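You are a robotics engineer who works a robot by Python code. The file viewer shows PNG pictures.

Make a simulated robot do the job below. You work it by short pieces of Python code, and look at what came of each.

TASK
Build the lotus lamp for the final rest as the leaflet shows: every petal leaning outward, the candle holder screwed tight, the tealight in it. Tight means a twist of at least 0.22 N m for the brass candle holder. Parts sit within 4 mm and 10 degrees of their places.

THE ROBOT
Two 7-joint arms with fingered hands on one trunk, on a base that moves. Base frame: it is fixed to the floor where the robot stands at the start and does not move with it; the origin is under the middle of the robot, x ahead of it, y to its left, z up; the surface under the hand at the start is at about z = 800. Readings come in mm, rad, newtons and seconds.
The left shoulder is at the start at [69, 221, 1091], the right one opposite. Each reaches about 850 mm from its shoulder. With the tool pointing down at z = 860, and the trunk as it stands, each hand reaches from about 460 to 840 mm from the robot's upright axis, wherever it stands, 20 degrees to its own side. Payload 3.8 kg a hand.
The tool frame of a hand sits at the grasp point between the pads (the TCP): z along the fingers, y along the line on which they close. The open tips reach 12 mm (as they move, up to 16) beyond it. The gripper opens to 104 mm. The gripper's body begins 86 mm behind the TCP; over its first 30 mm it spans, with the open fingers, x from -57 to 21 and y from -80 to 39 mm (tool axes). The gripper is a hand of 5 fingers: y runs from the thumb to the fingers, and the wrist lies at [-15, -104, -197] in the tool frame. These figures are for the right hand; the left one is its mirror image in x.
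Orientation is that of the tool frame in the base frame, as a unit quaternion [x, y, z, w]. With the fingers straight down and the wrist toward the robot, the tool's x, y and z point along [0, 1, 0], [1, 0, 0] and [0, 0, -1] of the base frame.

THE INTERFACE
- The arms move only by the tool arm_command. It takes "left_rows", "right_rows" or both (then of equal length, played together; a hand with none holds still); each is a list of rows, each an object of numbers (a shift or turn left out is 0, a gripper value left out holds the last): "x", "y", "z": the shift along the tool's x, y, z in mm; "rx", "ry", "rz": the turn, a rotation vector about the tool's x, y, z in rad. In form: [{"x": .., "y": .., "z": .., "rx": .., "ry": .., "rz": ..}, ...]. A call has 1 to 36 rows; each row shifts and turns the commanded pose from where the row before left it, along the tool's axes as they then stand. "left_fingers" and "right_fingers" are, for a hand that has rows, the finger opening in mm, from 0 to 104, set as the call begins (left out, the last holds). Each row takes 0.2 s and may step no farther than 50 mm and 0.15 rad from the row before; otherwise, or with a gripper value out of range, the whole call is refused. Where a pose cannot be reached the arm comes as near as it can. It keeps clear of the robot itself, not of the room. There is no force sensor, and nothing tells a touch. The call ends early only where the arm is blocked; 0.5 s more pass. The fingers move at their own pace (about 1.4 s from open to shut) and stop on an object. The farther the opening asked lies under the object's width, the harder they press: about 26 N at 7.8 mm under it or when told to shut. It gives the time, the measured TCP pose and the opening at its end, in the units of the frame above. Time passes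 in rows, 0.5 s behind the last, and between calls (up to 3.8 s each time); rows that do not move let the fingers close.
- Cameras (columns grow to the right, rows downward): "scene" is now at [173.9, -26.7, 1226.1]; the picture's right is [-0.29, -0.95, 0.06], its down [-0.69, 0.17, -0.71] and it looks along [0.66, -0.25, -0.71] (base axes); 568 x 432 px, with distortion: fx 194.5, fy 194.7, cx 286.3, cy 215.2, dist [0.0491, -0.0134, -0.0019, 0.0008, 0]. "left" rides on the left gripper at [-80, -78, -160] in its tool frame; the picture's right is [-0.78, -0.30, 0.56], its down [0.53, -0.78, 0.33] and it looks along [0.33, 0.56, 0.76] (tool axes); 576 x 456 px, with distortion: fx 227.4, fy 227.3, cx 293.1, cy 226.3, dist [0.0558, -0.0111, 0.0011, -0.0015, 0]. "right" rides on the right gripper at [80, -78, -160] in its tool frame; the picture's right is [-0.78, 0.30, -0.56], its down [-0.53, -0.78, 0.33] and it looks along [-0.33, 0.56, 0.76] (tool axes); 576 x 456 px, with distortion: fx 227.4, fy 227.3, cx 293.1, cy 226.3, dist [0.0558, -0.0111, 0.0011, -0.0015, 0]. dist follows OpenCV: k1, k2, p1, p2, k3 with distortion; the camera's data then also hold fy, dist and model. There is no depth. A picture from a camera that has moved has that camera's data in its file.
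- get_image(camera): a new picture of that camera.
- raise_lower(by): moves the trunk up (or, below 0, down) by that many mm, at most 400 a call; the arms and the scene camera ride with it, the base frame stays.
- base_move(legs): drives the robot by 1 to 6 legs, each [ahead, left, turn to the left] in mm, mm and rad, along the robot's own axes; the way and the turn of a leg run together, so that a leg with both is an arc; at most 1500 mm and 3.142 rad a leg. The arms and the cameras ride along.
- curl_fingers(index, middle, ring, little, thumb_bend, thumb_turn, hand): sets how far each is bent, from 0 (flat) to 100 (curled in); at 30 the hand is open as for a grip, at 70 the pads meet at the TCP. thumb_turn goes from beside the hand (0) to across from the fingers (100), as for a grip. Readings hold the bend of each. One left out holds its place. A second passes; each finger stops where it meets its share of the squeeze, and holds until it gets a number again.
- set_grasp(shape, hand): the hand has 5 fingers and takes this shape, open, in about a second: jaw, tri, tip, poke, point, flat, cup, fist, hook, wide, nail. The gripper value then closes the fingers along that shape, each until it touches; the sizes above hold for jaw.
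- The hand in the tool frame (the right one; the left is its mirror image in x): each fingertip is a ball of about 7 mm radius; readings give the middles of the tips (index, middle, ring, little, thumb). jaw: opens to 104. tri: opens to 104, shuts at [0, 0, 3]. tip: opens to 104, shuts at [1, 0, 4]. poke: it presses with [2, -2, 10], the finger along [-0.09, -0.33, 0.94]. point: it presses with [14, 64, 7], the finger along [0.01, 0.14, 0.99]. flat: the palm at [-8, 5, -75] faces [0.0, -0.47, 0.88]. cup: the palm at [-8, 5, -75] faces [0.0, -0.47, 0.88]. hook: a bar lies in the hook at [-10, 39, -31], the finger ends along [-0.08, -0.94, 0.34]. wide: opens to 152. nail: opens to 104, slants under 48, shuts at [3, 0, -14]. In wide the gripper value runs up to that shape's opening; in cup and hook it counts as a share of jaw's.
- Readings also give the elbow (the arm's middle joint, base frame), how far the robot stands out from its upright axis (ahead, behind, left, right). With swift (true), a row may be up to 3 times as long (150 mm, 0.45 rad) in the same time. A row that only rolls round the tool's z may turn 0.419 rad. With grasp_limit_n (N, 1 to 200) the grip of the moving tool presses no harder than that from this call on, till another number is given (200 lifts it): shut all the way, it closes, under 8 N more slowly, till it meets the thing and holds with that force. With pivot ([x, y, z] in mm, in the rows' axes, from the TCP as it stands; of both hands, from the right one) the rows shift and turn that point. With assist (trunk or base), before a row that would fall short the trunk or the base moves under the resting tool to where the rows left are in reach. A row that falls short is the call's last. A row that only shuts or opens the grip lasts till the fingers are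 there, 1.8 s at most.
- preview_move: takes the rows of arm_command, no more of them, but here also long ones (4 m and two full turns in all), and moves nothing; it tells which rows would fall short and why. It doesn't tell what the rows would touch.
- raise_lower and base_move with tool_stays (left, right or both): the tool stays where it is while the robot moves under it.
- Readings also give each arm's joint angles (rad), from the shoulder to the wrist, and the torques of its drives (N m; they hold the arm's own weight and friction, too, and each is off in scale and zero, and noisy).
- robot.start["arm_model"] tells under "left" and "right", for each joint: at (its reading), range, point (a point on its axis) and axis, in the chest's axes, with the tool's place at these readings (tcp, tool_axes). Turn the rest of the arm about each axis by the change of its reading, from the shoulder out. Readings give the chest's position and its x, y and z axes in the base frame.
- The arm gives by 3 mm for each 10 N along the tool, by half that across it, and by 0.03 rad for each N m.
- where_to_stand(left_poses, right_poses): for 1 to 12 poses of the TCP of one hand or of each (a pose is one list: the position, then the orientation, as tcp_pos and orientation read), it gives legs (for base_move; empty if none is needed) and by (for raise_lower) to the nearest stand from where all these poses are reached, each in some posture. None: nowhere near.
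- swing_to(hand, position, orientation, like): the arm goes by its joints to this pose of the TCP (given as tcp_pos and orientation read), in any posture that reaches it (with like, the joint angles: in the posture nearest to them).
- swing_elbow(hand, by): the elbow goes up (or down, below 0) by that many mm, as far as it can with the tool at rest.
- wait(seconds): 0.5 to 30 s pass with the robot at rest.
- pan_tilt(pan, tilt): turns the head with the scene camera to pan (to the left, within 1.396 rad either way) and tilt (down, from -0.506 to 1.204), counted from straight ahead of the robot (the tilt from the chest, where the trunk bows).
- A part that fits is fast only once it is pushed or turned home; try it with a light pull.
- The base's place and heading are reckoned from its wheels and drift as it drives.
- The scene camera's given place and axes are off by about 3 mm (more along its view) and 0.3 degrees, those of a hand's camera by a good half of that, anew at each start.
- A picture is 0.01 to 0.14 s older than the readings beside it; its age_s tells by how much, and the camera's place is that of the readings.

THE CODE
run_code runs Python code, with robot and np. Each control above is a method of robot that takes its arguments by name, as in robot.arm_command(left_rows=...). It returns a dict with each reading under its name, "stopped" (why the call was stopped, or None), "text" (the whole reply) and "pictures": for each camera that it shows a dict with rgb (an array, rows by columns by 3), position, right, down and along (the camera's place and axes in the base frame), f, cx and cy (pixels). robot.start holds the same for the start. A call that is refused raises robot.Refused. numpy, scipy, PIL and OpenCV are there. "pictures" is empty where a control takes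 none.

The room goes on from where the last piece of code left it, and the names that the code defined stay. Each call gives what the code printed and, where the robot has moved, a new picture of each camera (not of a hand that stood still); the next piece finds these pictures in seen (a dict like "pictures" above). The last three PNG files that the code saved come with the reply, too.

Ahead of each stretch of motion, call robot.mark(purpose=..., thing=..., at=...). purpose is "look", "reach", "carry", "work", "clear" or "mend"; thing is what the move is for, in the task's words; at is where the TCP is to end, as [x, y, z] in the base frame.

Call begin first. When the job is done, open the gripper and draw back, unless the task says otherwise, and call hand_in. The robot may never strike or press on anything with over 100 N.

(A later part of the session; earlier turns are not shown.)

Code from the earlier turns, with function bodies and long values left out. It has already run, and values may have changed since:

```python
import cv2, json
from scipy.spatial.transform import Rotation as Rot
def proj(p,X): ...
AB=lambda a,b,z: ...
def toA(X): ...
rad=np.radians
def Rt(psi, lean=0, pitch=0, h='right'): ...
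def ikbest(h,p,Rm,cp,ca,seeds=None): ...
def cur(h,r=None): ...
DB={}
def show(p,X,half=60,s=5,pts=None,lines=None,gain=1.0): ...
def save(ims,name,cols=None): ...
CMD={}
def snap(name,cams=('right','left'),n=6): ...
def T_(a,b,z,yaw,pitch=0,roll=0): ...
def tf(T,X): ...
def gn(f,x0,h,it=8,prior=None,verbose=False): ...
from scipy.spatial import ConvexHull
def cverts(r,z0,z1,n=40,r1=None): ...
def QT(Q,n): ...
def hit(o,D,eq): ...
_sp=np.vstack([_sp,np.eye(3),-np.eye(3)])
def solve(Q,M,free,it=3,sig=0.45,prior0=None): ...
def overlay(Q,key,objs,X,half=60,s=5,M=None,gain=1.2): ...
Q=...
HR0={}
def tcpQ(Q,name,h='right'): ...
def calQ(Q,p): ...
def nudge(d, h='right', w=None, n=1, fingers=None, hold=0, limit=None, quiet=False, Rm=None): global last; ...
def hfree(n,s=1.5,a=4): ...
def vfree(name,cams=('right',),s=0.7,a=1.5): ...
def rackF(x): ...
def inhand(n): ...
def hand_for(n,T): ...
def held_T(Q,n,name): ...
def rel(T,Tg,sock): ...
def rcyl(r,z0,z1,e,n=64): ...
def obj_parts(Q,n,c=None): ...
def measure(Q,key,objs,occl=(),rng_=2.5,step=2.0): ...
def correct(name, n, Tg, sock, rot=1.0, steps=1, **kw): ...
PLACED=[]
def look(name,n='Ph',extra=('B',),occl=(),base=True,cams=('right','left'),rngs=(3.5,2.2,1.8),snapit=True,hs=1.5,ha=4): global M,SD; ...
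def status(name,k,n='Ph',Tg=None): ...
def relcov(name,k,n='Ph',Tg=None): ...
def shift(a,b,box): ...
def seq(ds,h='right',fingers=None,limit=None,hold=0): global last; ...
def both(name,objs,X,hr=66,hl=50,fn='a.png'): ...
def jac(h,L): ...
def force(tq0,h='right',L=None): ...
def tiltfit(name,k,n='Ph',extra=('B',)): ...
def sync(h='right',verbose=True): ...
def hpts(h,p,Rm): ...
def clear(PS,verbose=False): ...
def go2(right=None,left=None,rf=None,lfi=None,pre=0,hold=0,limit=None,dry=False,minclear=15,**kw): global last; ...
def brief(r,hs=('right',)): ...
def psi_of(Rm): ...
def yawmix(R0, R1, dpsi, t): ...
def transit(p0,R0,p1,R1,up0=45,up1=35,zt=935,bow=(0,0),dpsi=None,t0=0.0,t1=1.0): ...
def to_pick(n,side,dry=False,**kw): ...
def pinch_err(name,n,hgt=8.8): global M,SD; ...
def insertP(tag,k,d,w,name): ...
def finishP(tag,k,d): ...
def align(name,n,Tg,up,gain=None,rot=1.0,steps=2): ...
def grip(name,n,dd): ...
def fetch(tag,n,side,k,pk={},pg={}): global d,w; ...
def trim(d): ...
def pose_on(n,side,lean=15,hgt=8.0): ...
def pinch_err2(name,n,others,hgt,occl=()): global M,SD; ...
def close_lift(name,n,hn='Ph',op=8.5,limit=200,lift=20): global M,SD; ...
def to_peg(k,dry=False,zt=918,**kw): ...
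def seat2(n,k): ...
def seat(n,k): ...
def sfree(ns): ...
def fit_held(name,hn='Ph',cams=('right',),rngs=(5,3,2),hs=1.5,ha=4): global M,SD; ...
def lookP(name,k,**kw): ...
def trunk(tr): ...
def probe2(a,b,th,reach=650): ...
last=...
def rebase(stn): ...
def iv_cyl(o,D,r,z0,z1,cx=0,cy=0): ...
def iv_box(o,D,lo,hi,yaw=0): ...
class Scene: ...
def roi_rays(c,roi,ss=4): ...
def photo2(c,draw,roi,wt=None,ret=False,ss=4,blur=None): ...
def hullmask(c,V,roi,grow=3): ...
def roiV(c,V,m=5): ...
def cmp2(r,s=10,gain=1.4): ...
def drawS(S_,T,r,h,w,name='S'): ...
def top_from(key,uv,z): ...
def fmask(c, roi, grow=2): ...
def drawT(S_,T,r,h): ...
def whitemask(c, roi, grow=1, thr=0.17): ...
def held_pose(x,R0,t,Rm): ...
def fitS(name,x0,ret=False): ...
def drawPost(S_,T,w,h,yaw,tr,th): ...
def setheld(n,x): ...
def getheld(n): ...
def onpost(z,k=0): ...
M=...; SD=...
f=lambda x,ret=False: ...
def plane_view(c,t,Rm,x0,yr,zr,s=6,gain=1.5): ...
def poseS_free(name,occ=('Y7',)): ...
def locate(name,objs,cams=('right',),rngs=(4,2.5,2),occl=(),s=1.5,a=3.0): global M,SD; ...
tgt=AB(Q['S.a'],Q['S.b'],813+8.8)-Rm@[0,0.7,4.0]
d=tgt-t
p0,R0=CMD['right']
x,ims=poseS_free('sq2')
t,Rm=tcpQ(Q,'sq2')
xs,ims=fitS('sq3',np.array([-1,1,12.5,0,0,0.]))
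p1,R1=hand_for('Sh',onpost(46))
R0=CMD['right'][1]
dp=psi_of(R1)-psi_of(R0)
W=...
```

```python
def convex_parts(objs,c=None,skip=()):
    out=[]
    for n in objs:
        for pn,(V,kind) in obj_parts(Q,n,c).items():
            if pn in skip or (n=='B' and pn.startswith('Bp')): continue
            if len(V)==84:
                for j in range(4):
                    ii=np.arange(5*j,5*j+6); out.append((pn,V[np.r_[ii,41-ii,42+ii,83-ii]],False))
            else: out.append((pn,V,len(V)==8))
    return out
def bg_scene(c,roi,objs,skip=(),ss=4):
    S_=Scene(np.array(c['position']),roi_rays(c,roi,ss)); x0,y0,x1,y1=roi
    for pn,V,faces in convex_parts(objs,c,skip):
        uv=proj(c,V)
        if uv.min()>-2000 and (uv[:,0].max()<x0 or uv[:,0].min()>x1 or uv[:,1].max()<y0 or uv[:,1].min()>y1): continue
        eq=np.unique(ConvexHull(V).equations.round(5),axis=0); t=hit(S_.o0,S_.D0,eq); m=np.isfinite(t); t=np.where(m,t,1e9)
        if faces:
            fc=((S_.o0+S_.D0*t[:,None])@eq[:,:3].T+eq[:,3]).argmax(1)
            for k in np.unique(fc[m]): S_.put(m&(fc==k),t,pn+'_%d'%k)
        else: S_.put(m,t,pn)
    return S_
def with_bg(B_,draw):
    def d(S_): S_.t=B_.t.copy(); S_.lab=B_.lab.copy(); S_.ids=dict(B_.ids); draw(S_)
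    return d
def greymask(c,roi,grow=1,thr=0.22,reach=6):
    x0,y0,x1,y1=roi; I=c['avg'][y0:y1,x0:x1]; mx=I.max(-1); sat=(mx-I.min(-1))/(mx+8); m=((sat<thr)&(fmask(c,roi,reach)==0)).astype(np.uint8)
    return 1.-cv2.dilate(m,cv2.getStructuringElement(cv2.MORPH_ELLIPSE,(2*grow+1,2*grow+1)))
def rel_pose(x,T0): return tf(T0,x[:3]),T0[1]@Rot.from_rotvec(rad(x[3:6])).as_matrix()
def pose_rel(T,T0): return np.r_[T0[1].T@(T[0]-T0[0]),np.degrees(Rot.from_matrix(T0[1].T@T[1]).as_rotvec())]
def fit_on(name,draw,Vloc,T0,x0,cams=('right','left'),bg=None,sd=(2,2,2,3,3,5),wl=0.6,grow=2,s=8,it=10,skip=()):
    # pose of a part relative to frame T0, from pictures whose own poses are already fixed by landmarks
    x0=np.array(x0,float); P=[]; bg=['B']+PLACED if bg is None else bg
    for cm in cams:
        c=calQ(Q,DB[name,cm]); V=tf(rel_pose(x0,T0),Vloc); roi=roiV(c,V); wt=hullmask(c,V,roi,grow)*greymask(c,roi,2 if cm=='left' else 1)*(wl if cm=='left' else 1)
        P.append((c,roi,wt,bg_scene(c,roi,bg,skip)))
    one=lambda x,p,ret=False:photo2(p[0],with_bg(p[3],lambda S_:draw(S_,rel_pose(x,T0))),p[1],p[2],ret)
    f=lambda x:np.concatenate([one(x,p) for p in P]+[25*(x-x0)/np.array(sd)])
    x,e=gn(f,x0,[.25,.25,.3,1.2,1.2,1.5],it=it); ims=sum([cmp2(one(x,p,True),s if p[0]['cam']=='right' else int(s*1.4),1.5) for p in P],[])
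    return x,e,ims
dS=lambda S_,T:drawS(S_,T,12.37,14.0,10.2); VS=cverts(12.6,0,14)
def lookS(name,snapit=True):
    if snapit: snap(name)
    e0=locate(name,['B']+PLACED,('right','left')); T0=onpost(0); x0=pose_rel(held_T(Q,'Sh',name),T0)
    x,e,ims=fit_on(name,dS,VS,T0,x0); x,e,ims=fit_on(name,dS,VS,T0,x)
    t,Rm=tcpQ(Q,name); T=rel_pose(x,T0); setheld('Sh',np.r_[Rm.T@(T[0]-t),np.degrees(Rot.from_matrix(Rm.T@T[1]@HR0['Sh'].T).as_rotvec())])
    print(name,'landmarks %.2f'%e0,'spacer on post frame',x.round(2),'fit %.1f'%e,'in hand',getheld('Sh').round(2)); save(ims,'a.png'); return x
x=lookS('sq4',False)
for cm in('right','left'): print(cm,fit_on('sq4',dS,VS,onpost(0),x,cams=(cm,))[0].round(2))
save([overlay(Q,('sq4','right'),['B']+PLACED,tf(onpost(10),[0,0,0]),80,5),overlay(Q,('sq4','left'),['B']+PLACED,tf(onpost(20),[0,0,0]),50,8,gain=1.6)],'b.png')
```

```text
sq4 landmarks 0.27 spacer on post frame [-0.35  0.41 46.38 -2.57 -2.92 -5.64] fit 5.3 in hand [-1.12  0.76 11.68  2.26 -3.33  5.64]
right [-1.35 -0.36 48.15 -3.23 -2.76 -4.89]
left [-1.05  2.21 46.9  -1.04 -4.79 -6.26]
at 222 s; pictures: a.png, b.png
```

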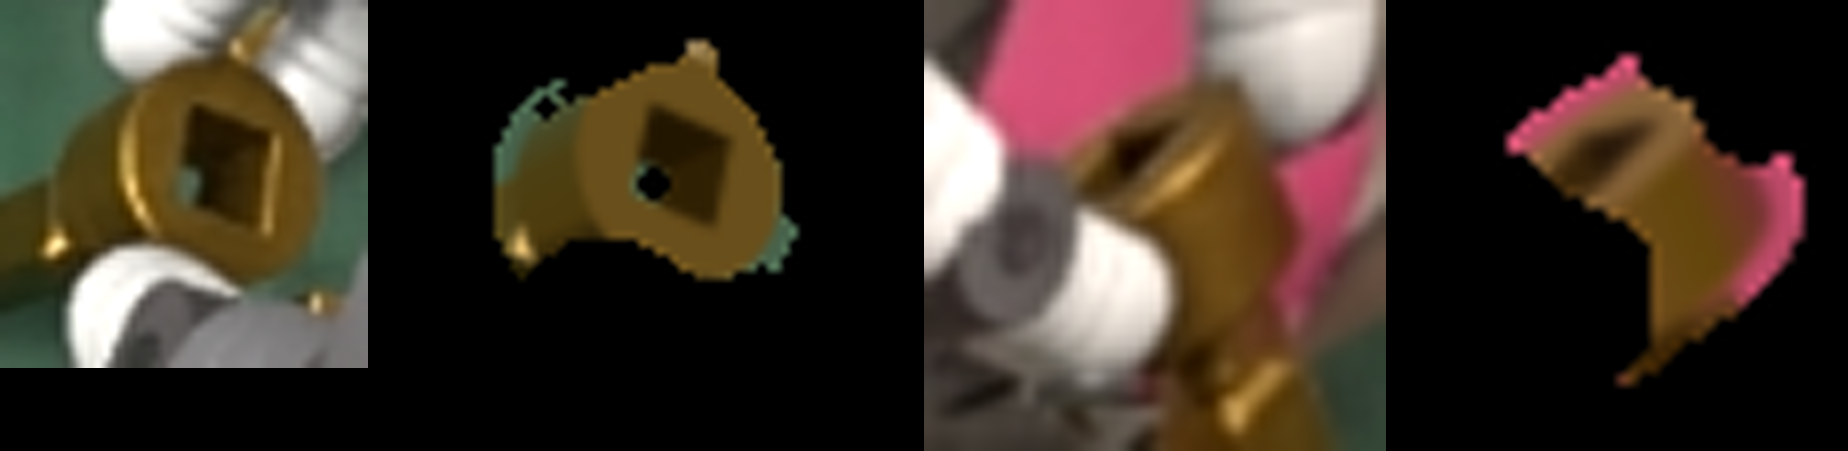

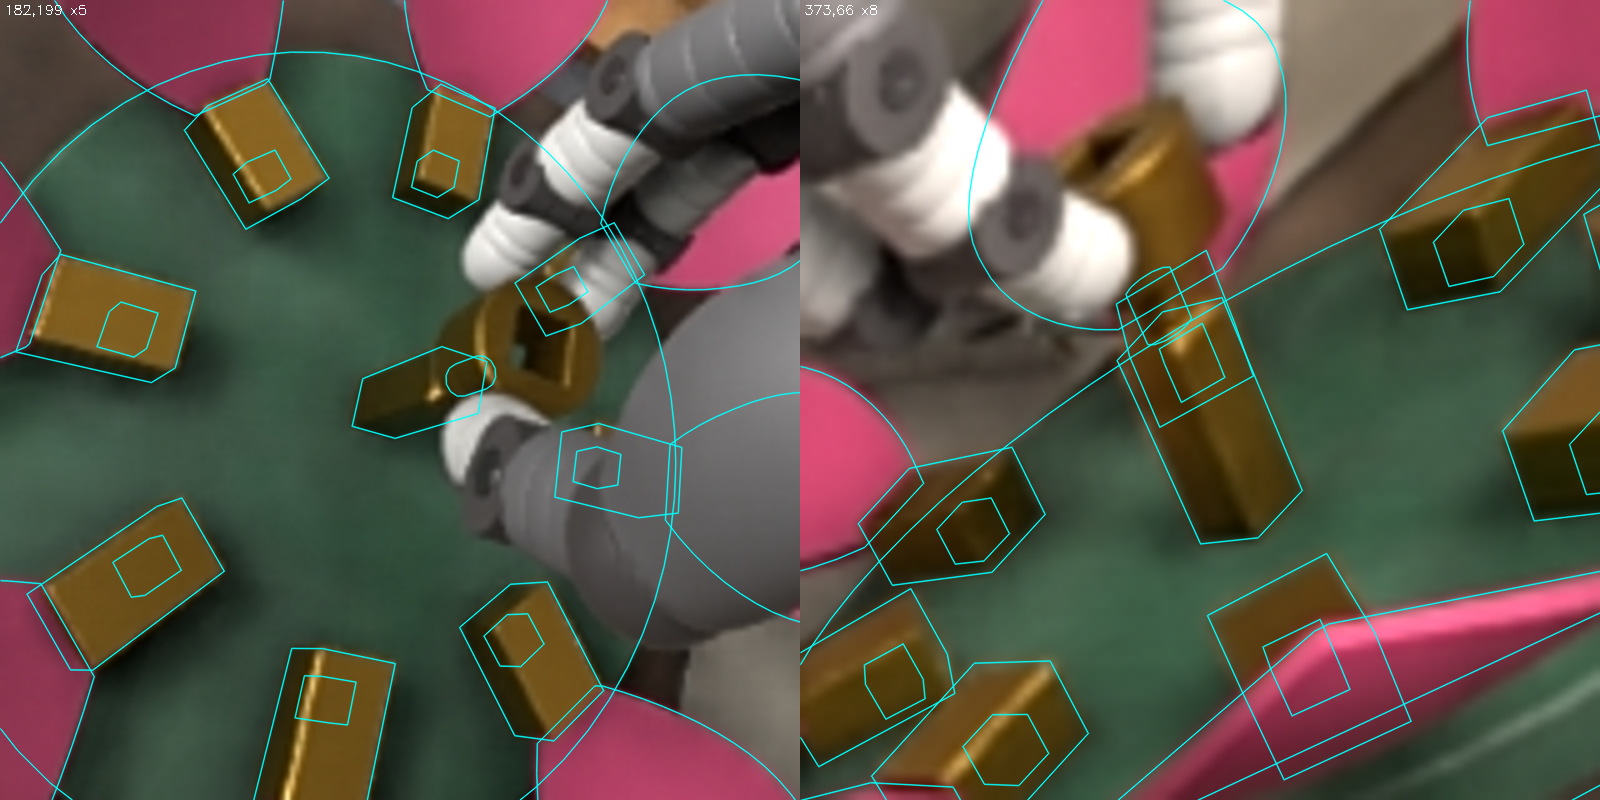

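```python
def steer(x,T0,xt,h='right',name=None,gp=None,gr=(0.7,0.7,1),steps=2,t=None):
    # move the held part from x (relative to T0) toward xt
    T=rel_pose(x,T0); Tg=rel_pose(np.array(xt,float),T0); t=tcpQ(Q,name,h)[0] if t is None else t
    w=Rot.from_matrix(Tg[1]@T[1].T).as_rotvec()*np.array(gr); d=trim(Tg[0]-T[0]) if gp is None else (Tg[0]-T[0])*[gp,gp,1]
    nudge(T[0]+d+Rot.from_rotvec(w).as_matrix()@(t-T[0])-t,h=h,w=w,n=steps,quiet=True)
steer(x,onpost(0),[0,0,36.5,0,0,0],name='sq4',steps=3)
x=lookS('sq5')
for cm in('right','left'): print(cm,fit_on('sq5',dS,VS,onpost(0),x,cams=(cm,))[0].round(2))
```

```text
sq5 landmarks 0.28 spacer on post frame [-0.22 -0.28 35.62  1.97  0.24  3.24] fit 4.9 in hand [-0.92  1.03 11.35 -0.3  -1.96  2.57]
right [-0.22 -0.28 35.62  1.97  0.24  3.24]
left [-0.26 -0.16 35.69  3.84  0.39  2.57]
at 223 s; pictures: scene, right, a.png
```

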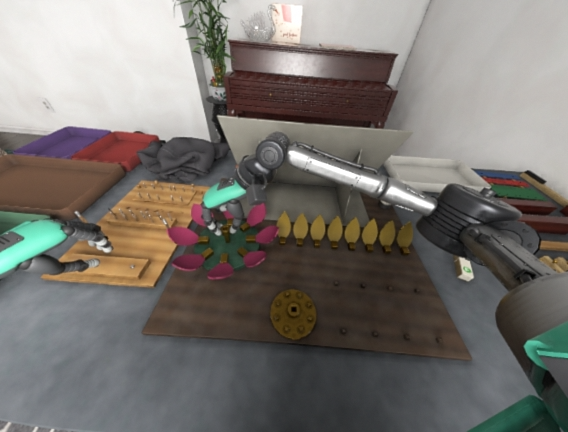

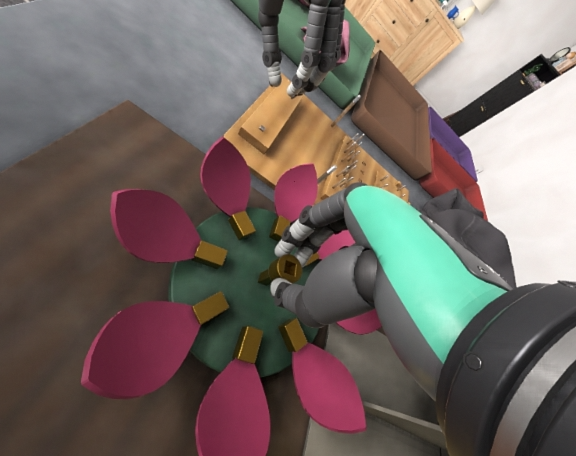

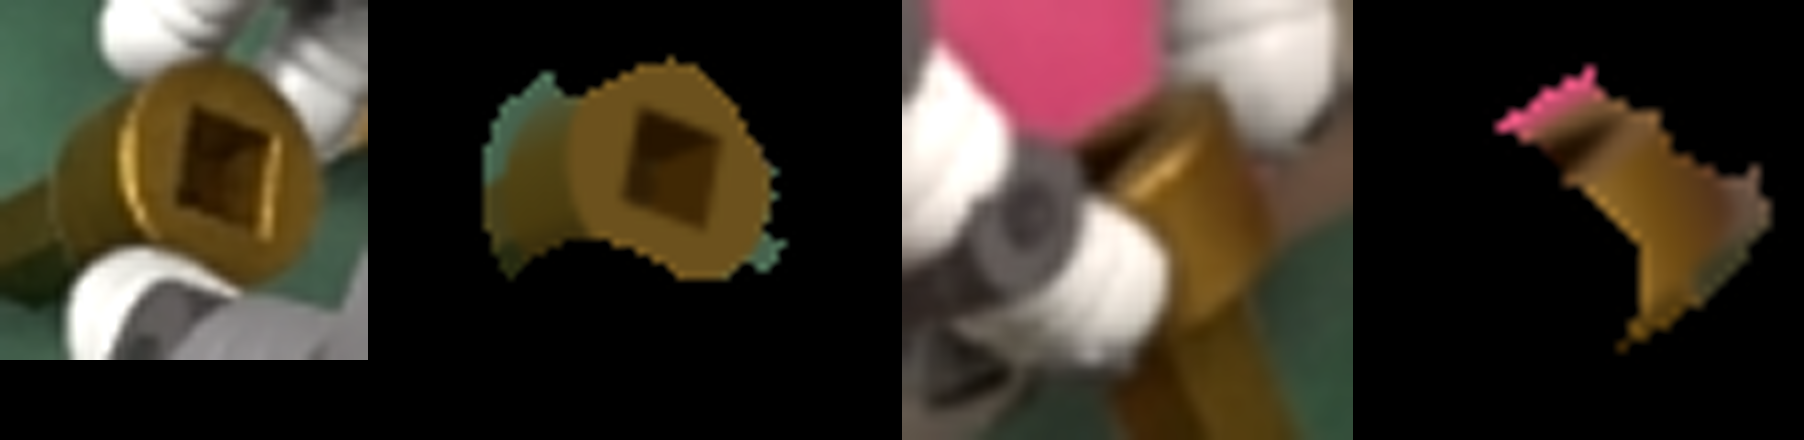

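```python
robot.mark(purpose="work",thing="brass spacer",at=AB(676.5,201.8,841).tolist())
tq0=np.array(last['right_joint torques'])
nudge([0,0,-8.0],w=[0,0,rad(-1.8)],n=4); print('force',force(tq0))
x=lookS('sq6')
```

```text
t 224.4 | right A[676.0, 200.0, 869.6] op 17.7 q [1.4, 0.67, -1.21, 1.8, 1.45, -1.09, -0.17]
force [ 1.4  1.  -1.7]
sq6 landmarks 0.27 spacer on post frame [-0.34 -0.31 28.66  1.1   0.36  0.04] fit 5.3 in hand [-0.73  0.75 11.37  0.47 -1.87  3.95]
at 224 s; pictures: scene, right, a.png
```

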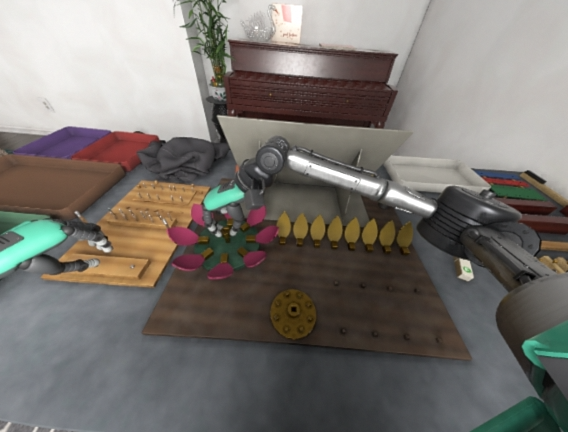

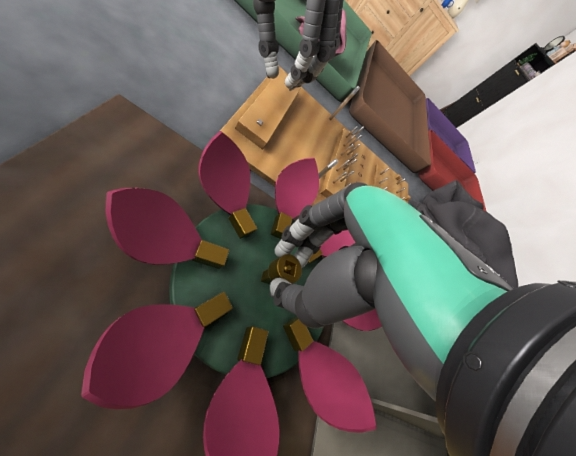

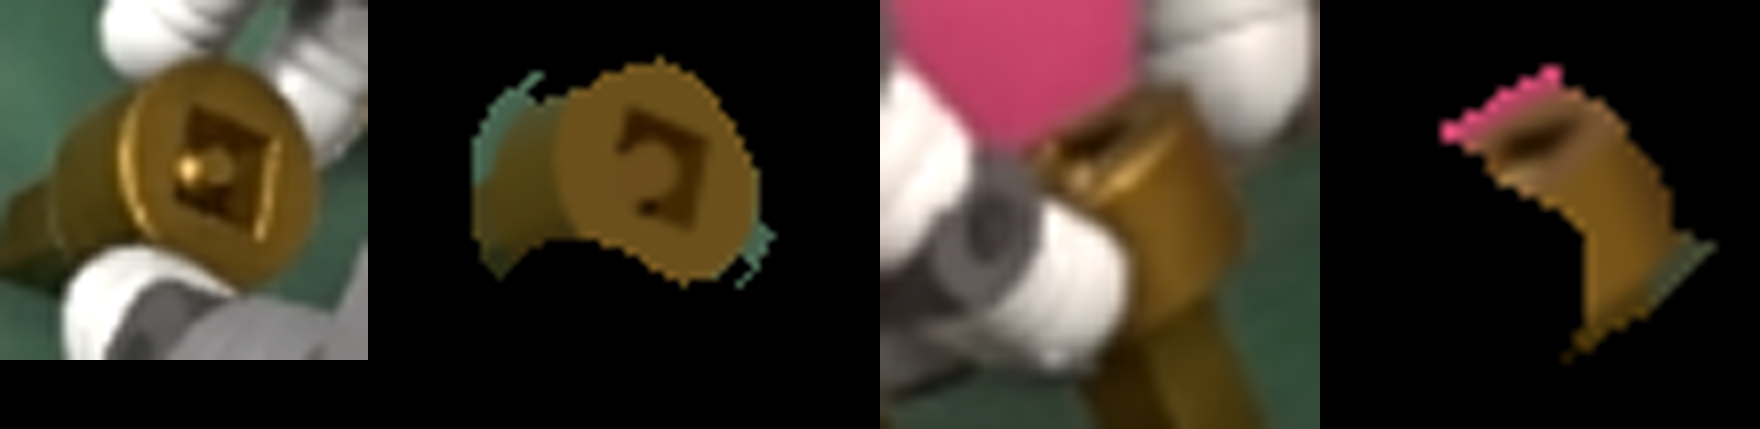

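```python
seq([[0,0,-z] for z in (4,6,6,6,4,2.5,1.2)]); print('force',force(tq0))
x=lookS('sq7')
save([overlay(Q,('sq7','right'),['B'],tf(onpost(10),[0,0,0]),50,8),overlay(Q,('sq7','left'),['B'],tf(onpost(20),[0,0,0]),40,10,gain=1.6)],'b.png')
```

```text
t 226.0 | right A[675.7, 199.9, 840.9] op 17.2 q [1.35, 0.67, -1.23, 1.79, 1.42, -1.05, -0.19]
force [ 1.6  1.5 -5. ]
sq7 landmarks 0.29 spacer on post frame [-1.44  0.02  3.29  4.74  9.6   3.25] fit 8.9 in hand [ 0.24  0.47  9.59 -1.41  7.94  0.68]
at 226 s; pictures: scene, right, a.png, b.png
```

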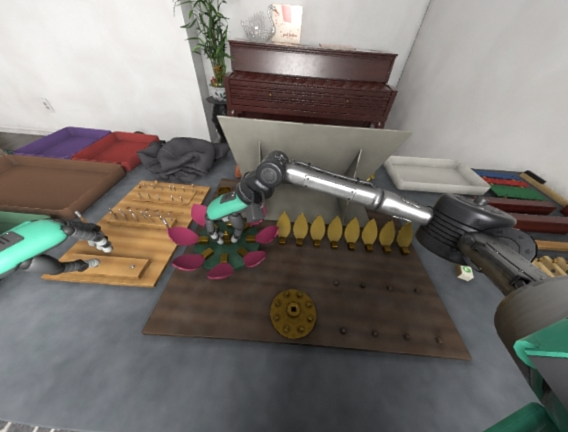

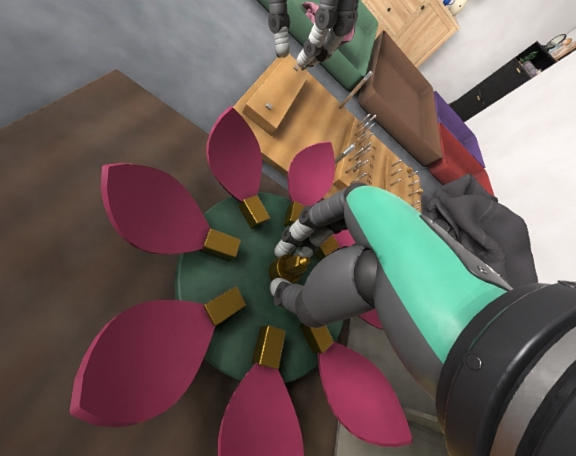

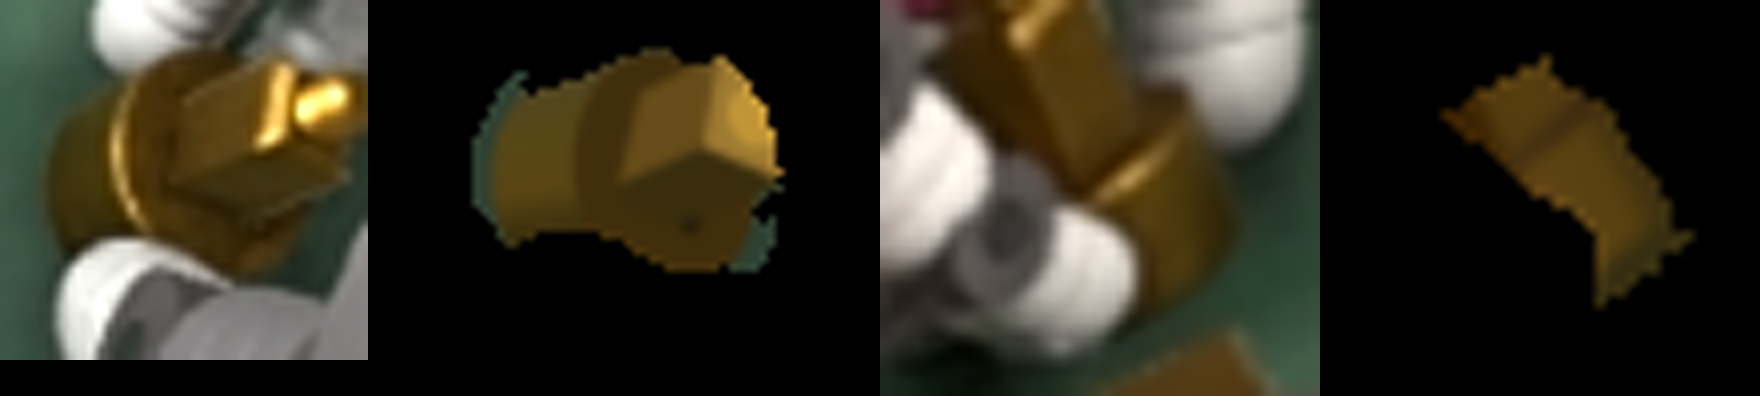

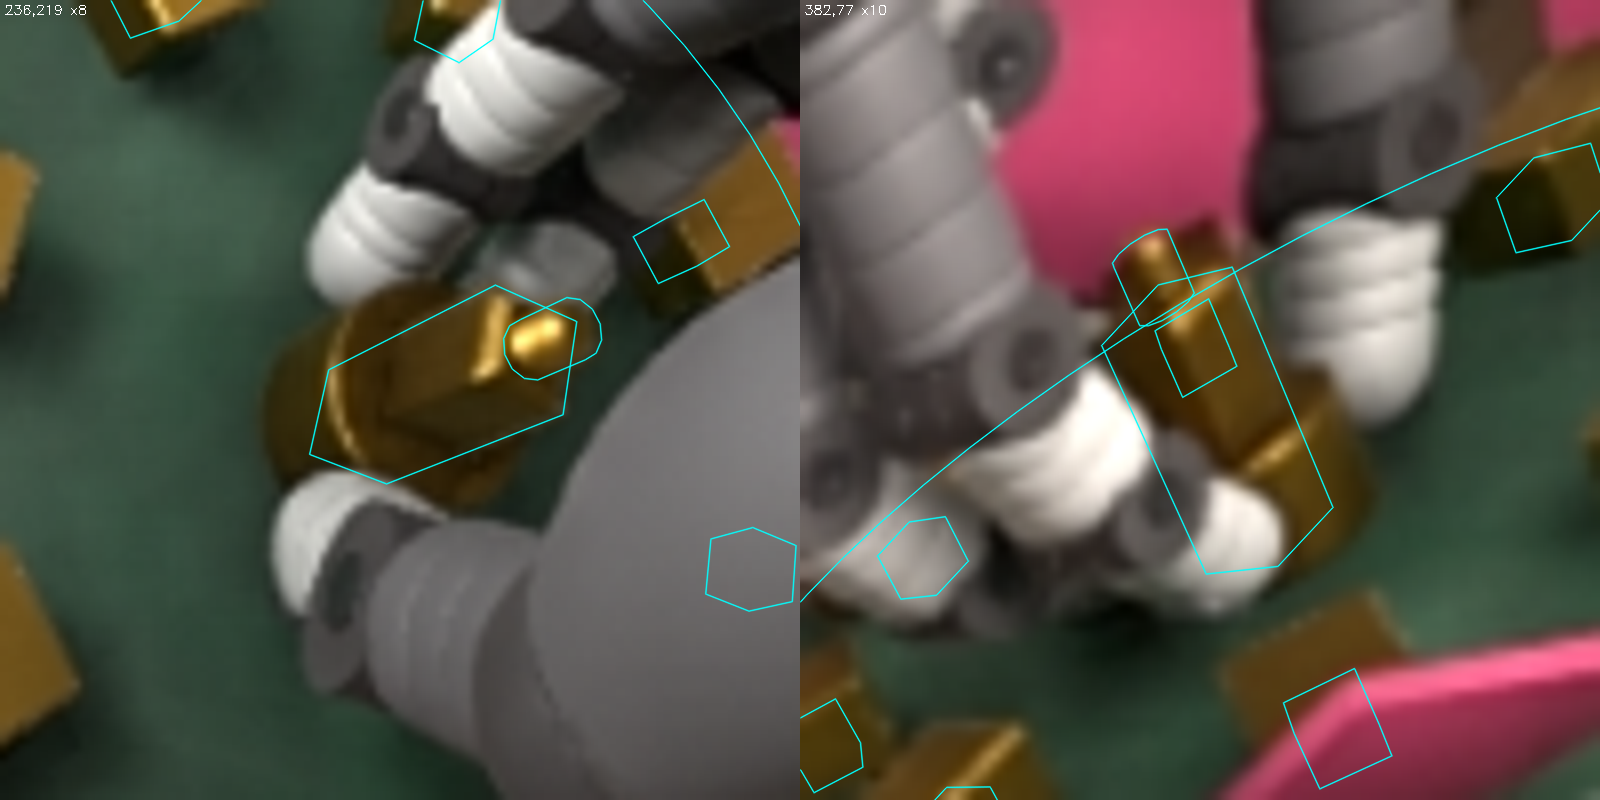

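```python
Q.update({'S.a':Q['B.a'],'S.b':Q['B.b'],'S.yaw':Q['B.yaw'],'S.z':Q['zb']+Q['B.h']})
for k in('hx','hy','hz','rx','ry','rz'): Q.pop('Sh.'+k,None)
DP=dict(r=45.8,h=4.1,hr=12.3,hh=18.,w=10.2,R=35.,pw=6.7,ph=7.7,off=22.5)
def drawD(S_,T,P=None):
    P=P or DP; S_.frame(T); w=P['w']/2; hole=iv_box(S_.o,S_.D,[-w,-w,-5],[w,w,40])
    S_.cyl('D',P['r'],0,P['h'],hole=hole); S_.cyl('Dh',P['hr'],P['h'],P['hh'],hole=hole)
    for k in range(8): S_.box('Dp%d_'%k,[P['R']-P['pw']/2,-P['pw']/2,P['h']],[P['R']+P['pw']/2,P['pw']/2,P['h']+P['ph']],P['off']+45*k)
cands=[]
for k in DB:
    if k[1]=='scene' or 'avg' not in DB[k] or k[0]=='leaf': continue
    c=calQ(Q,DB[k]); X=AB(Q['D.a'],Q['D.b'],820); u=proj(c,X); d=np.linalg.norm(X-c['position'])
    if 40<u[0]<536 and 40<u[1]<416 and d<330: cands.append((round(d),k,u.round().tolist()))
print(sorted(cands)[:30])
save([overlay(Q,k,['D'],AB(Q['D.a'],Q['D.b'],820),70,4) for d,k,u in sorted(cands)[:12]],'a.png',4)
```

```text
[(158, ('p7_yb', 'right'), [172.0, 394.0]), (167, ('p7_ya', 'right'), [167.0, 394.0]), (176, ('p7_ybu', 'right'), [155.0, 382.0]), (225, ('p5_b', 'right'), [270.0, 143.0]), (230, ('p5_a', 'right'), [268.0, 149.0]), (264, ('p4_b', 'right'), [325.0, 209.0]), (267, ('p4_a', 'right'), [320.0, 210.0]), (268, ('p7_rb', 'right'), [165.0, 124.0]), (282, ('p7_rbu', 'right'), [167.0, 139.0]), (289, ('p7_r', 'right'), [185.0, 145.0]), (306, ('p3_b', 'right'), [335.0, 175.0]), (310, ('p3_a', 'right'), [333.0, 180.0]), (327, ('p7_b', 'right'), [306.0, 85.0]), (328, ('p7_a', 'right'), [303.0, 88.0])]
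at 226 s; pictures: none, as the robot has not moved
```

```python
keys=[('p7_ybu','right'),('p5_b','right'),('p7_rbu','right')]
save([overlay(Q,k,['D'],AB(Q['D.a'],Q['D.b'],820),hf,s) for k,hf,s in zip(keys,(90,60,45),(3,5,6))],'a.png')
```

```text
at 226 s; pictures: a.png
```

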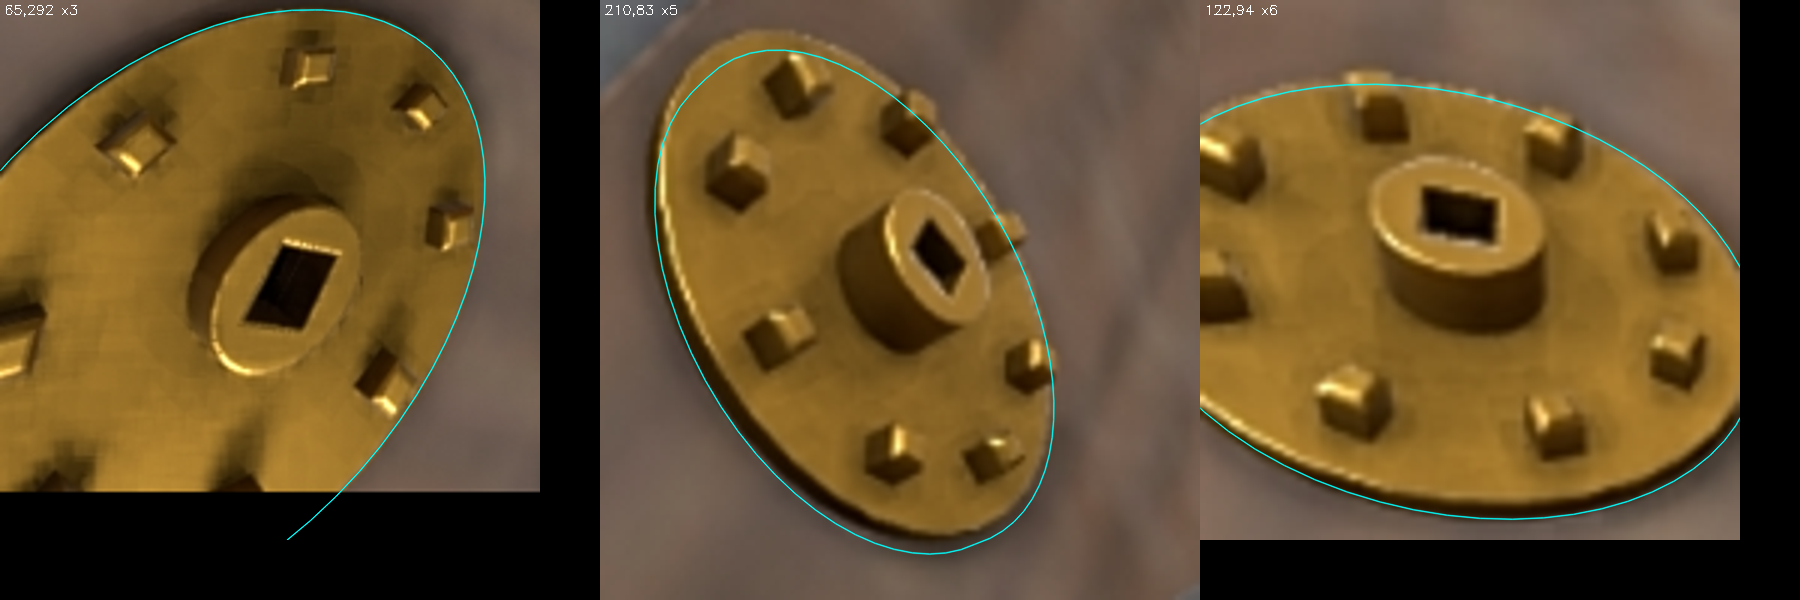

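```python
names=['r','h','hr','hh','w','R','pw','ph','off']; st=[.3,.3,.25,.4,.25,.3,.3,.5,1.]
ims=[]; out=[]
for k,d0 in zip(keys,[(0,0),(0,0),(0,0)]):
    c=calQ(Q,DB[k]); V=tf(QT(Q,'D'),cverts(48,0,12)); roi=roiV(c,V,7); wt=hullmask(c,V,roi,4)
    f=lambda x,ret=False:photo2(c,lambda S_:drawD(S_,T_(x[0],x[1],813,x[2]),dict(zip(names,x[3:]))),roi,wt,ret,ss=3)
    x0=np.array([Q['D.a'],Q['D.b'],3]+[DP[n] for n in names])
    y,e=gn(lambda y:f(np.r_[y,x0[3:]]),x0[:3],[.7,.7,2],it=8)
    x,e=gn(f,np.r_[y,x0[3:]],[.3,.3,1.]+st,it=7); print(k,x.round(2),round(e,1)); out.append(x); ims+=cmp2(f(x,True),4,1.2)
save(ims,'a.png',2)
```

```text
('p7_ybu', 'right') [527.86  30.07   3.39  44.71   5.23  11.94  21.4   10.4   34.09   7.07
  11.47  22.22] 14.0
('p5_b', 'right') [524.76  29.42   1.9   46.02   4.21  12.59  18.67   9.97  34.8    6.94
   8.07  23.77] 8.5
('p7_rbu', 'right') [526.44  28.55   1.79  46.32   3.63  12.44  18.27  10.19  34.93   6.95
   8.54  23.97] 9.4
at 226 s; pictures: none, as the robot has not moved
```

```python
DP.update(r=46.1,h=4.0,hr=12.4,hh=18.4,w=10.2,R=35.,pw=6.9,ph=8.0,off=22.5); Q.update({'D.a':526.8,'D.b':29.0,'D.yaw':2.8,'D.r':46.1,'D.h':4.0})
pObs=AB(650,-50,915); robot.mark(purpose="clear",thing="brass spacer",at=pObs.tolist())
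nudge([0,0,0.8],fingers=33); print(last['right_fingertips'])
p0,R0=CMD['right']; R1=Rt(87)
go2([(p0+[0,0,62],R0),(AB(670,150,918),R1),(pObs,R1)],v=36)
snap('sq8',('right','left','scene')); print(locate('sq8',['B']+PLACED,('right','left')))
save([overlay(Q,('sq8','right'),['B','S'],tf(onpost(10),[0,0,0]),50,8),overlay(Q,('sq8','left'),['B','S'],tf(onpost(20),[0,0,0]),40,10,gain=1.6)],'b.png')
pl,Rl=CMD['left']; print('left axes',[toA(Rl[:,i]).round(2) for i in range(3)],'open tips',[toA(pl+Rl@v).round(0) for v in([-9,57,3],[0,-58,2],[28,60,0])],last['left_joint angles'])
cp=np.array(last['chest position']);ca=np.array(last['chest axes'])
for ps in(-64.5,-109.5,-19.5): print(ps,[round(float(ikbest('left',p,Rt(ps+dp,h='left'),cp,ca)[0]),2) for p,dp in ((AB(527,29,831),0),(AB(527,29,920),0),(AB(676.5,201.8,860),6),(AB(676.5,201.8,920),6))])
```

```text
t 227.5 | right A[676.8, 200.0, 841.0] op 35.9 q [1.35, 0.66, -1.23, 1.79, 1.42, -1.05, -0.19]
[[8.7, 24.4, 4.2], [-9.0, 22.6, 2.7], [-25.3, -6.5, -56.1], [-35.3, -8.3, -62.8], [-0.2, -26.9, 3.0]]
rows 11 clear leaflet/other hand (62, 189) 
t 230.2 | right A[648.5, -51.5, 913.7] op 31.7 q [1.25, 1.63, -0.99, 2.31, 1.94, -1.02, -0.55]
   err right [-1.5 -1.5 -1.3]
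0.25997795677364677
left axes [array([0.29, 0.96, 0.01]), array([ 0.87, -0.27,  0.42]), array([ 0.4 , -0.12, -0.91])] open tips [array([629., 394., 899.]), array([531., 434., 852.]), array([641., 429., 903.])] [0.963, 1.646, -1.044, 2.22, 1.644, -0.237, -0.229]
-64.5 [0.3, 0.28, 0.67, 0.6]
-109.5 [0.61, 0.59, 0.6, 0.6]
-19.5 [0.19, 0.17, 0.52, 0.51]
at 230 s; pictures: scene, right, b.png
```

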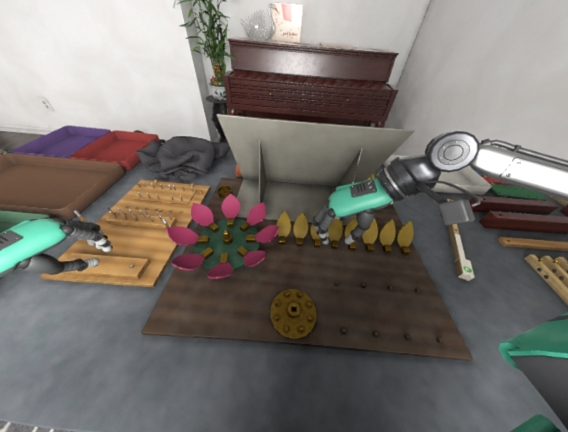

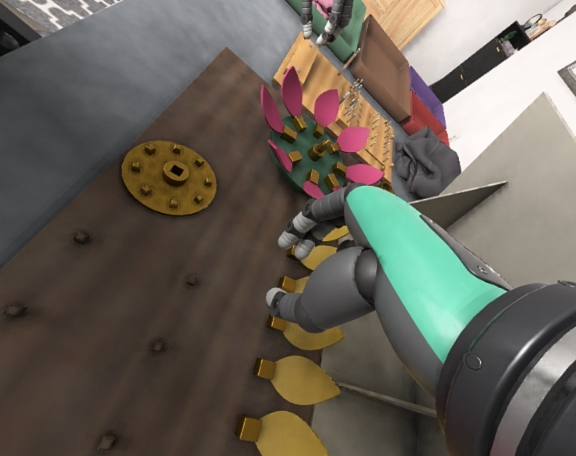

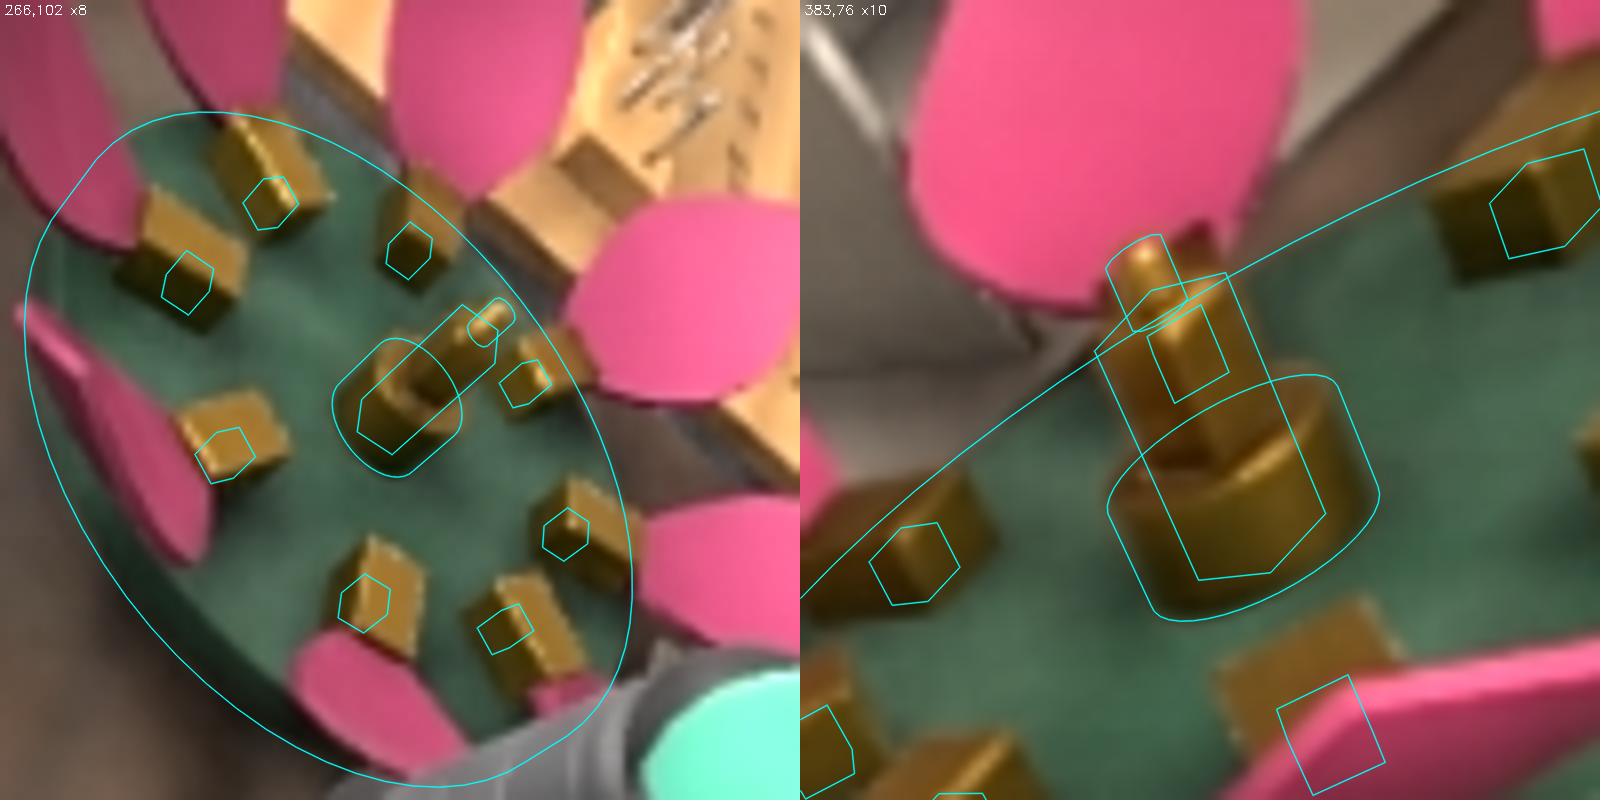

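```python
key=('sq8','right'); c=calQ(Q,DB[key]); V=tf(QT(Q,'D'),cverts(48,0,12)); roi=roiV(c,V,7); wt=hullmask(c,V,roi,4)
f=lambda x,ret=False:photo2(c,lambda S_:drawD(S_,T_(x[0],x[1],813,x[2])),roi,wt,ret,ss=3)
x,e=gn(f,[Q['D.a'],Q['D.b'],2.8],[.4,.4,1],it=8); print(x.round(2),e); Q.update({'D.a':x[0],'D.b':x[1],'D.yaw':x[2]})
R1=Rt(x[2]+22.5-90,h='left'); pD=AB(x[0],x[1],813+4+10.3+4)
p0,R0=CMD['left']; dp=psi_of(R1)-psi_of(R0)
W=[(AB(565,400,915),yawmix(R0,R1,dp,.1)),(AB(525,260,925),yawmix(R0,R1,dp,.55)),(AB(522,110,915),yawmix(R0,R1,dp,.9)),(pD+[0,0,62],R1),(pD+[0,0,30],R1)]
go2(left=W,dry=True)
robot.mark(purpose="reach",thing="brass disc",at=pD.tolist())
last=robot.set_grasp(shape='tri',hand='left'); brief(last,('left',))
go2(left=W,lfi=32); print(last['left_fingertips'])
snap('d1'); 
save([overlay(Q,('d1','left'),['D'],pD,90,4,gain=1.5),overlay(Q,('d1','right'),['D'],pD,70,5)],'a.png')
```

```text
[526.61  27.55   3.28] 7.028608363067615
rows 13 clear leaflet/other hand (239, 61) 
t 231.1 | left A[581.2, 419.8, 878.8] op 96.8 q [0.96, 1.65, -1.04, 2.22, 1.64, -0.24, -0.23]
rows 13 clear leaflet/other hand (239, 61) 
t 234.9 | left A[526.9, 26.4, 862.6] op 29.8 q [1.31, 0.42, -1.32, 2.22, 1.12, -1.23, 0.22]
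   err left [ 0.3 -1.1  1.3]
[[-9.4, 22.6, 4.3], [9.6, 23.2, 4.0], [24.7, -7.2, -54.9], [37.0, -9.6, -62.0], [0.4, -24.1, 3.3]]
at 235 s; pictures: scene, left, a.png
```

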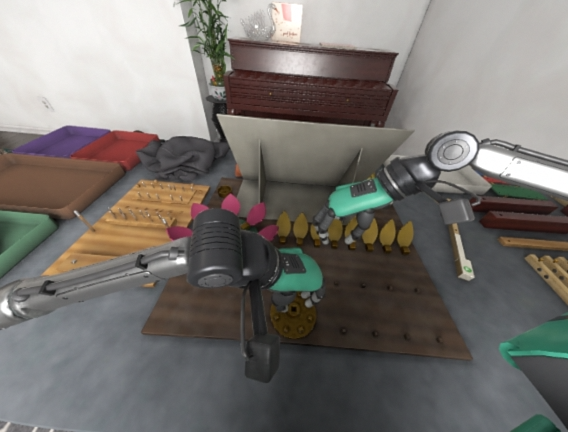

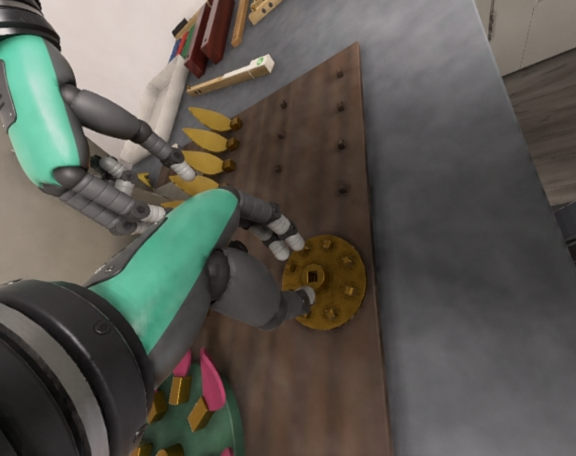

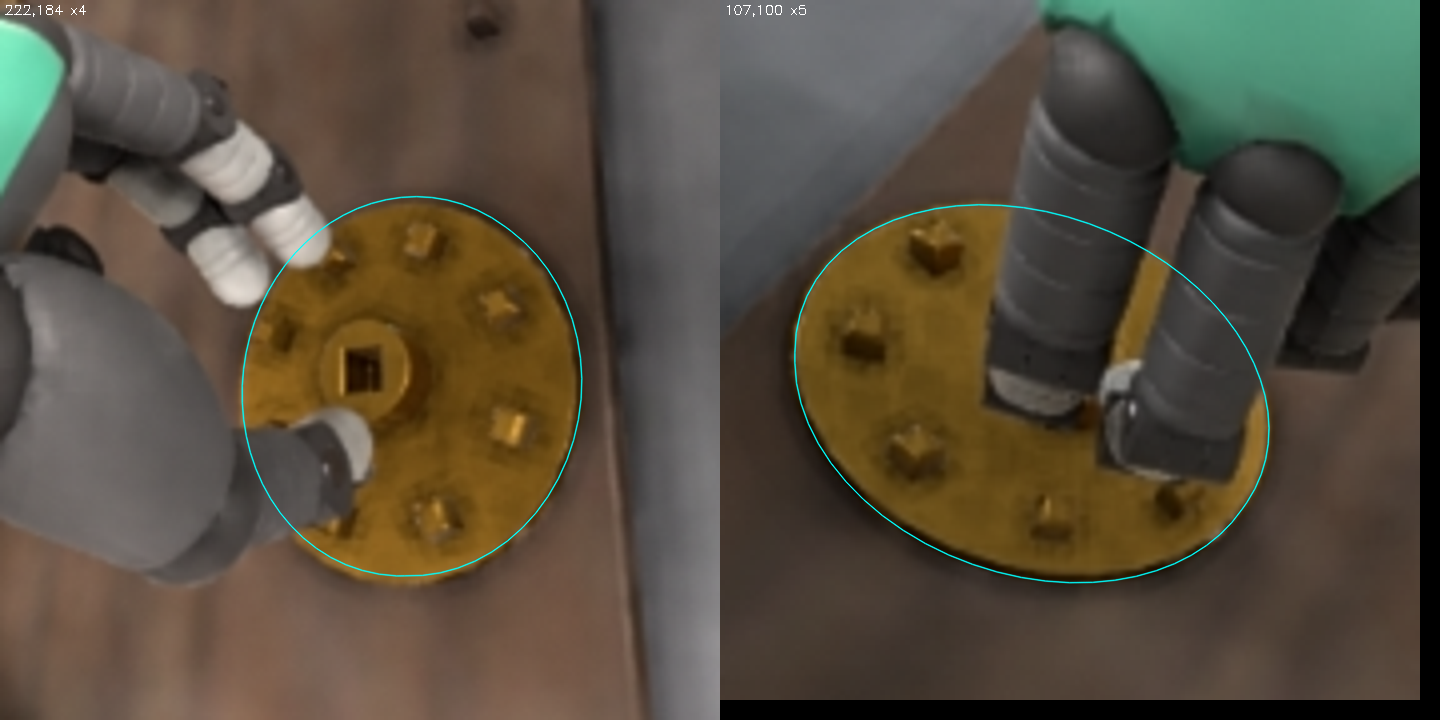

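```python
VD=np.vstack([cverts(47,0,5),cverts(40,0,13),cverts(13,0,19)]); dD=lambda S_,T:drawD(S_,T)
def fit_on(name,draw,Vloc,T0,x0,cams=('right','left'),bg=None,sd=(2,2,2,3,3,5),wl=0.6,grow=2,s=8,it=10,skip=(),ss=4,st=(.25,.25,.3,1.2,1.2,1.5),wts=None):
    x0=np.array(x0,float); P=[]; bg=['B']+PLACED if bg is None else bg
    for cm in cams:
        c=calQ(Q,DB[name,cm]); V=tf(rel_pose(x0,T0),Vloc); roi=roiV(c,V); wt=hullmask(c,V,roi,grow)*greymask(c,roi,2 if cm=='left' else 1,thr=GT)*handmask(c,roi)*((wts or {}).get(cm,wl if cm=='left' else 1))
        P.append((c,roi,wt,bg_scene(c,roi,bg,skip,ss)))
    one=lambda x,p,ret=False:photo2(p[0],with_bg(p[3],lambda S_:draw(S_,rel_pose(x,T0))),p[1],p[2],ret,ss)
    f=lambda x:np.concatenate([one(x,p) for p in P]+[25*(x-x0)/np.array(sd)])
    x,e=gn(f,x0,st,it=it); ims=sum([cmp2(one(x,p,True),max(2,min(s*2,420//(p[1][2]-p[1][0]))),1.5) for p in P],[])
    return x,e,ims
GT=0.22
def hand_caps(h,L):
    # capsules (tool frame) of the hand in the tri/tip shapes, from the fingertip readings
    tp=np.array(L[h+'_fingertips'],float); s=1 if h=='right' else -1; C=[]
    for i,(xm,ym,zm) in enumerate([(9,30,-80),(-12,33,-85),(-31,28,-84),(-48,20,-82)]):
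        t=tp[i]; m=np.array([s*xm,ym,zm])
        if t[2]<-30: pip=np.array([t[0]*.5+m[0]*.5,26,-40]); dip=np.array([t[0],-2,-42]); C+=[(m,pip,9),(pip,dip,8),(dip,t,7.5)]; continue
        o=t[1]-11; dip=t+[0,10-0.1*o,-10-0.08*o]; pip=np.array([t[0]*.6+m[0]*.4,30+0.55*o+(10 if i==1 else 0),-31.5-0.06*o]); C+=[(m,pip,9),(pip,dip,8),(dip,t,7.2)]
    t=tp[4]; o=-t[1]-11.5; ip=t+[0,-9.5+0.12*o,-18-0.03*o]; mcp=np.array([0,-30-0.42*o,-50.]); C+=[(t,ip,7.5),(ip,mcp,10),(mcp+[0,0,-14],np.array([0,-30,-85.]),17)]
    for x in (8,-12,-32,-44): C.append((np.array([s*x,20,-91.]),np.array([s*(x*.6-6),-60,-140.]),15))
    return C
def handmask(c,roi,grow=0):
    x0,y0,x1,y1=roi; m=np.zeros((y1-y0,x1-x0)); L=c.get('last')
    if not L: return 1-m
    for h in('right','left'):
        p,Rm=cur(h,L)
        if h==c['cam']: p,Rm=tcpQ(Q,c['name'],h)
        for a,b,r in hand_caps(h,L):
            V=p+np.vstack([a+(r-1.5)*_sp,b+(r-1.5)*_sp])@Rm.T
            if proj(c,V).min()>-500 and np.linalg.norm(V.mean(0)-c['position'])<NEAR.get(c['cam'],1e9): m=np.maximum(m,hullmask(c,V,roi,grow))
    return 1-m
NEAR={}
def show_caps(name,cm,h,X,half,s,gain=1.3):
    c=calQ(Q,DB[name,cm]); p,Rm=tcpQ(Q,name,h); L=[]
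    for a,b,r in hand_caps(h,c['last']):
        V=p+np.vstack([a+r*_sp,b+r*_sp])@Rm.T; uv=proj(c,V)
        if uv.min()>-2000: hv=ConvexHull(uv).vertices; L.append(V[np.r_[hv,hv[0]]])
    return show(c,X,half,s,lines=L,gain=gain)
T0=QT(Q,'D'); x,e,ims=fit_on('d1',dD,VD,T0,[0]*6,cams=('left',),bg=[],sd=(3,3,3,1,1,3),ss=3,wl=1,st=(.3,.3,.4,.7,.7,1)); print(x.round(2),e)
t,Rm=tcpQ(Q,'d1','left'); T=rel_pose(x,T0); print('disc bottom in tool',(Rm.T@(T[0]-t)).round(2))
save(ims,'a.png'); save([show_caps('d1','left','left',t,100,4),show_caps('d1','right','left',t+[0,0,30],100,4),show_caps('sp6','left','right',tcpQ(Q,'sp6')[0]+[0,0,30],66,6)],'b.png')
```

```text
[ 0.97  0.37 -4.04 -1.88  0.83 -1.27] 5.748734421728984
disc bottom in tool [ 1.36  0.29 52.51]
at 235 s; pictures: a.png
```

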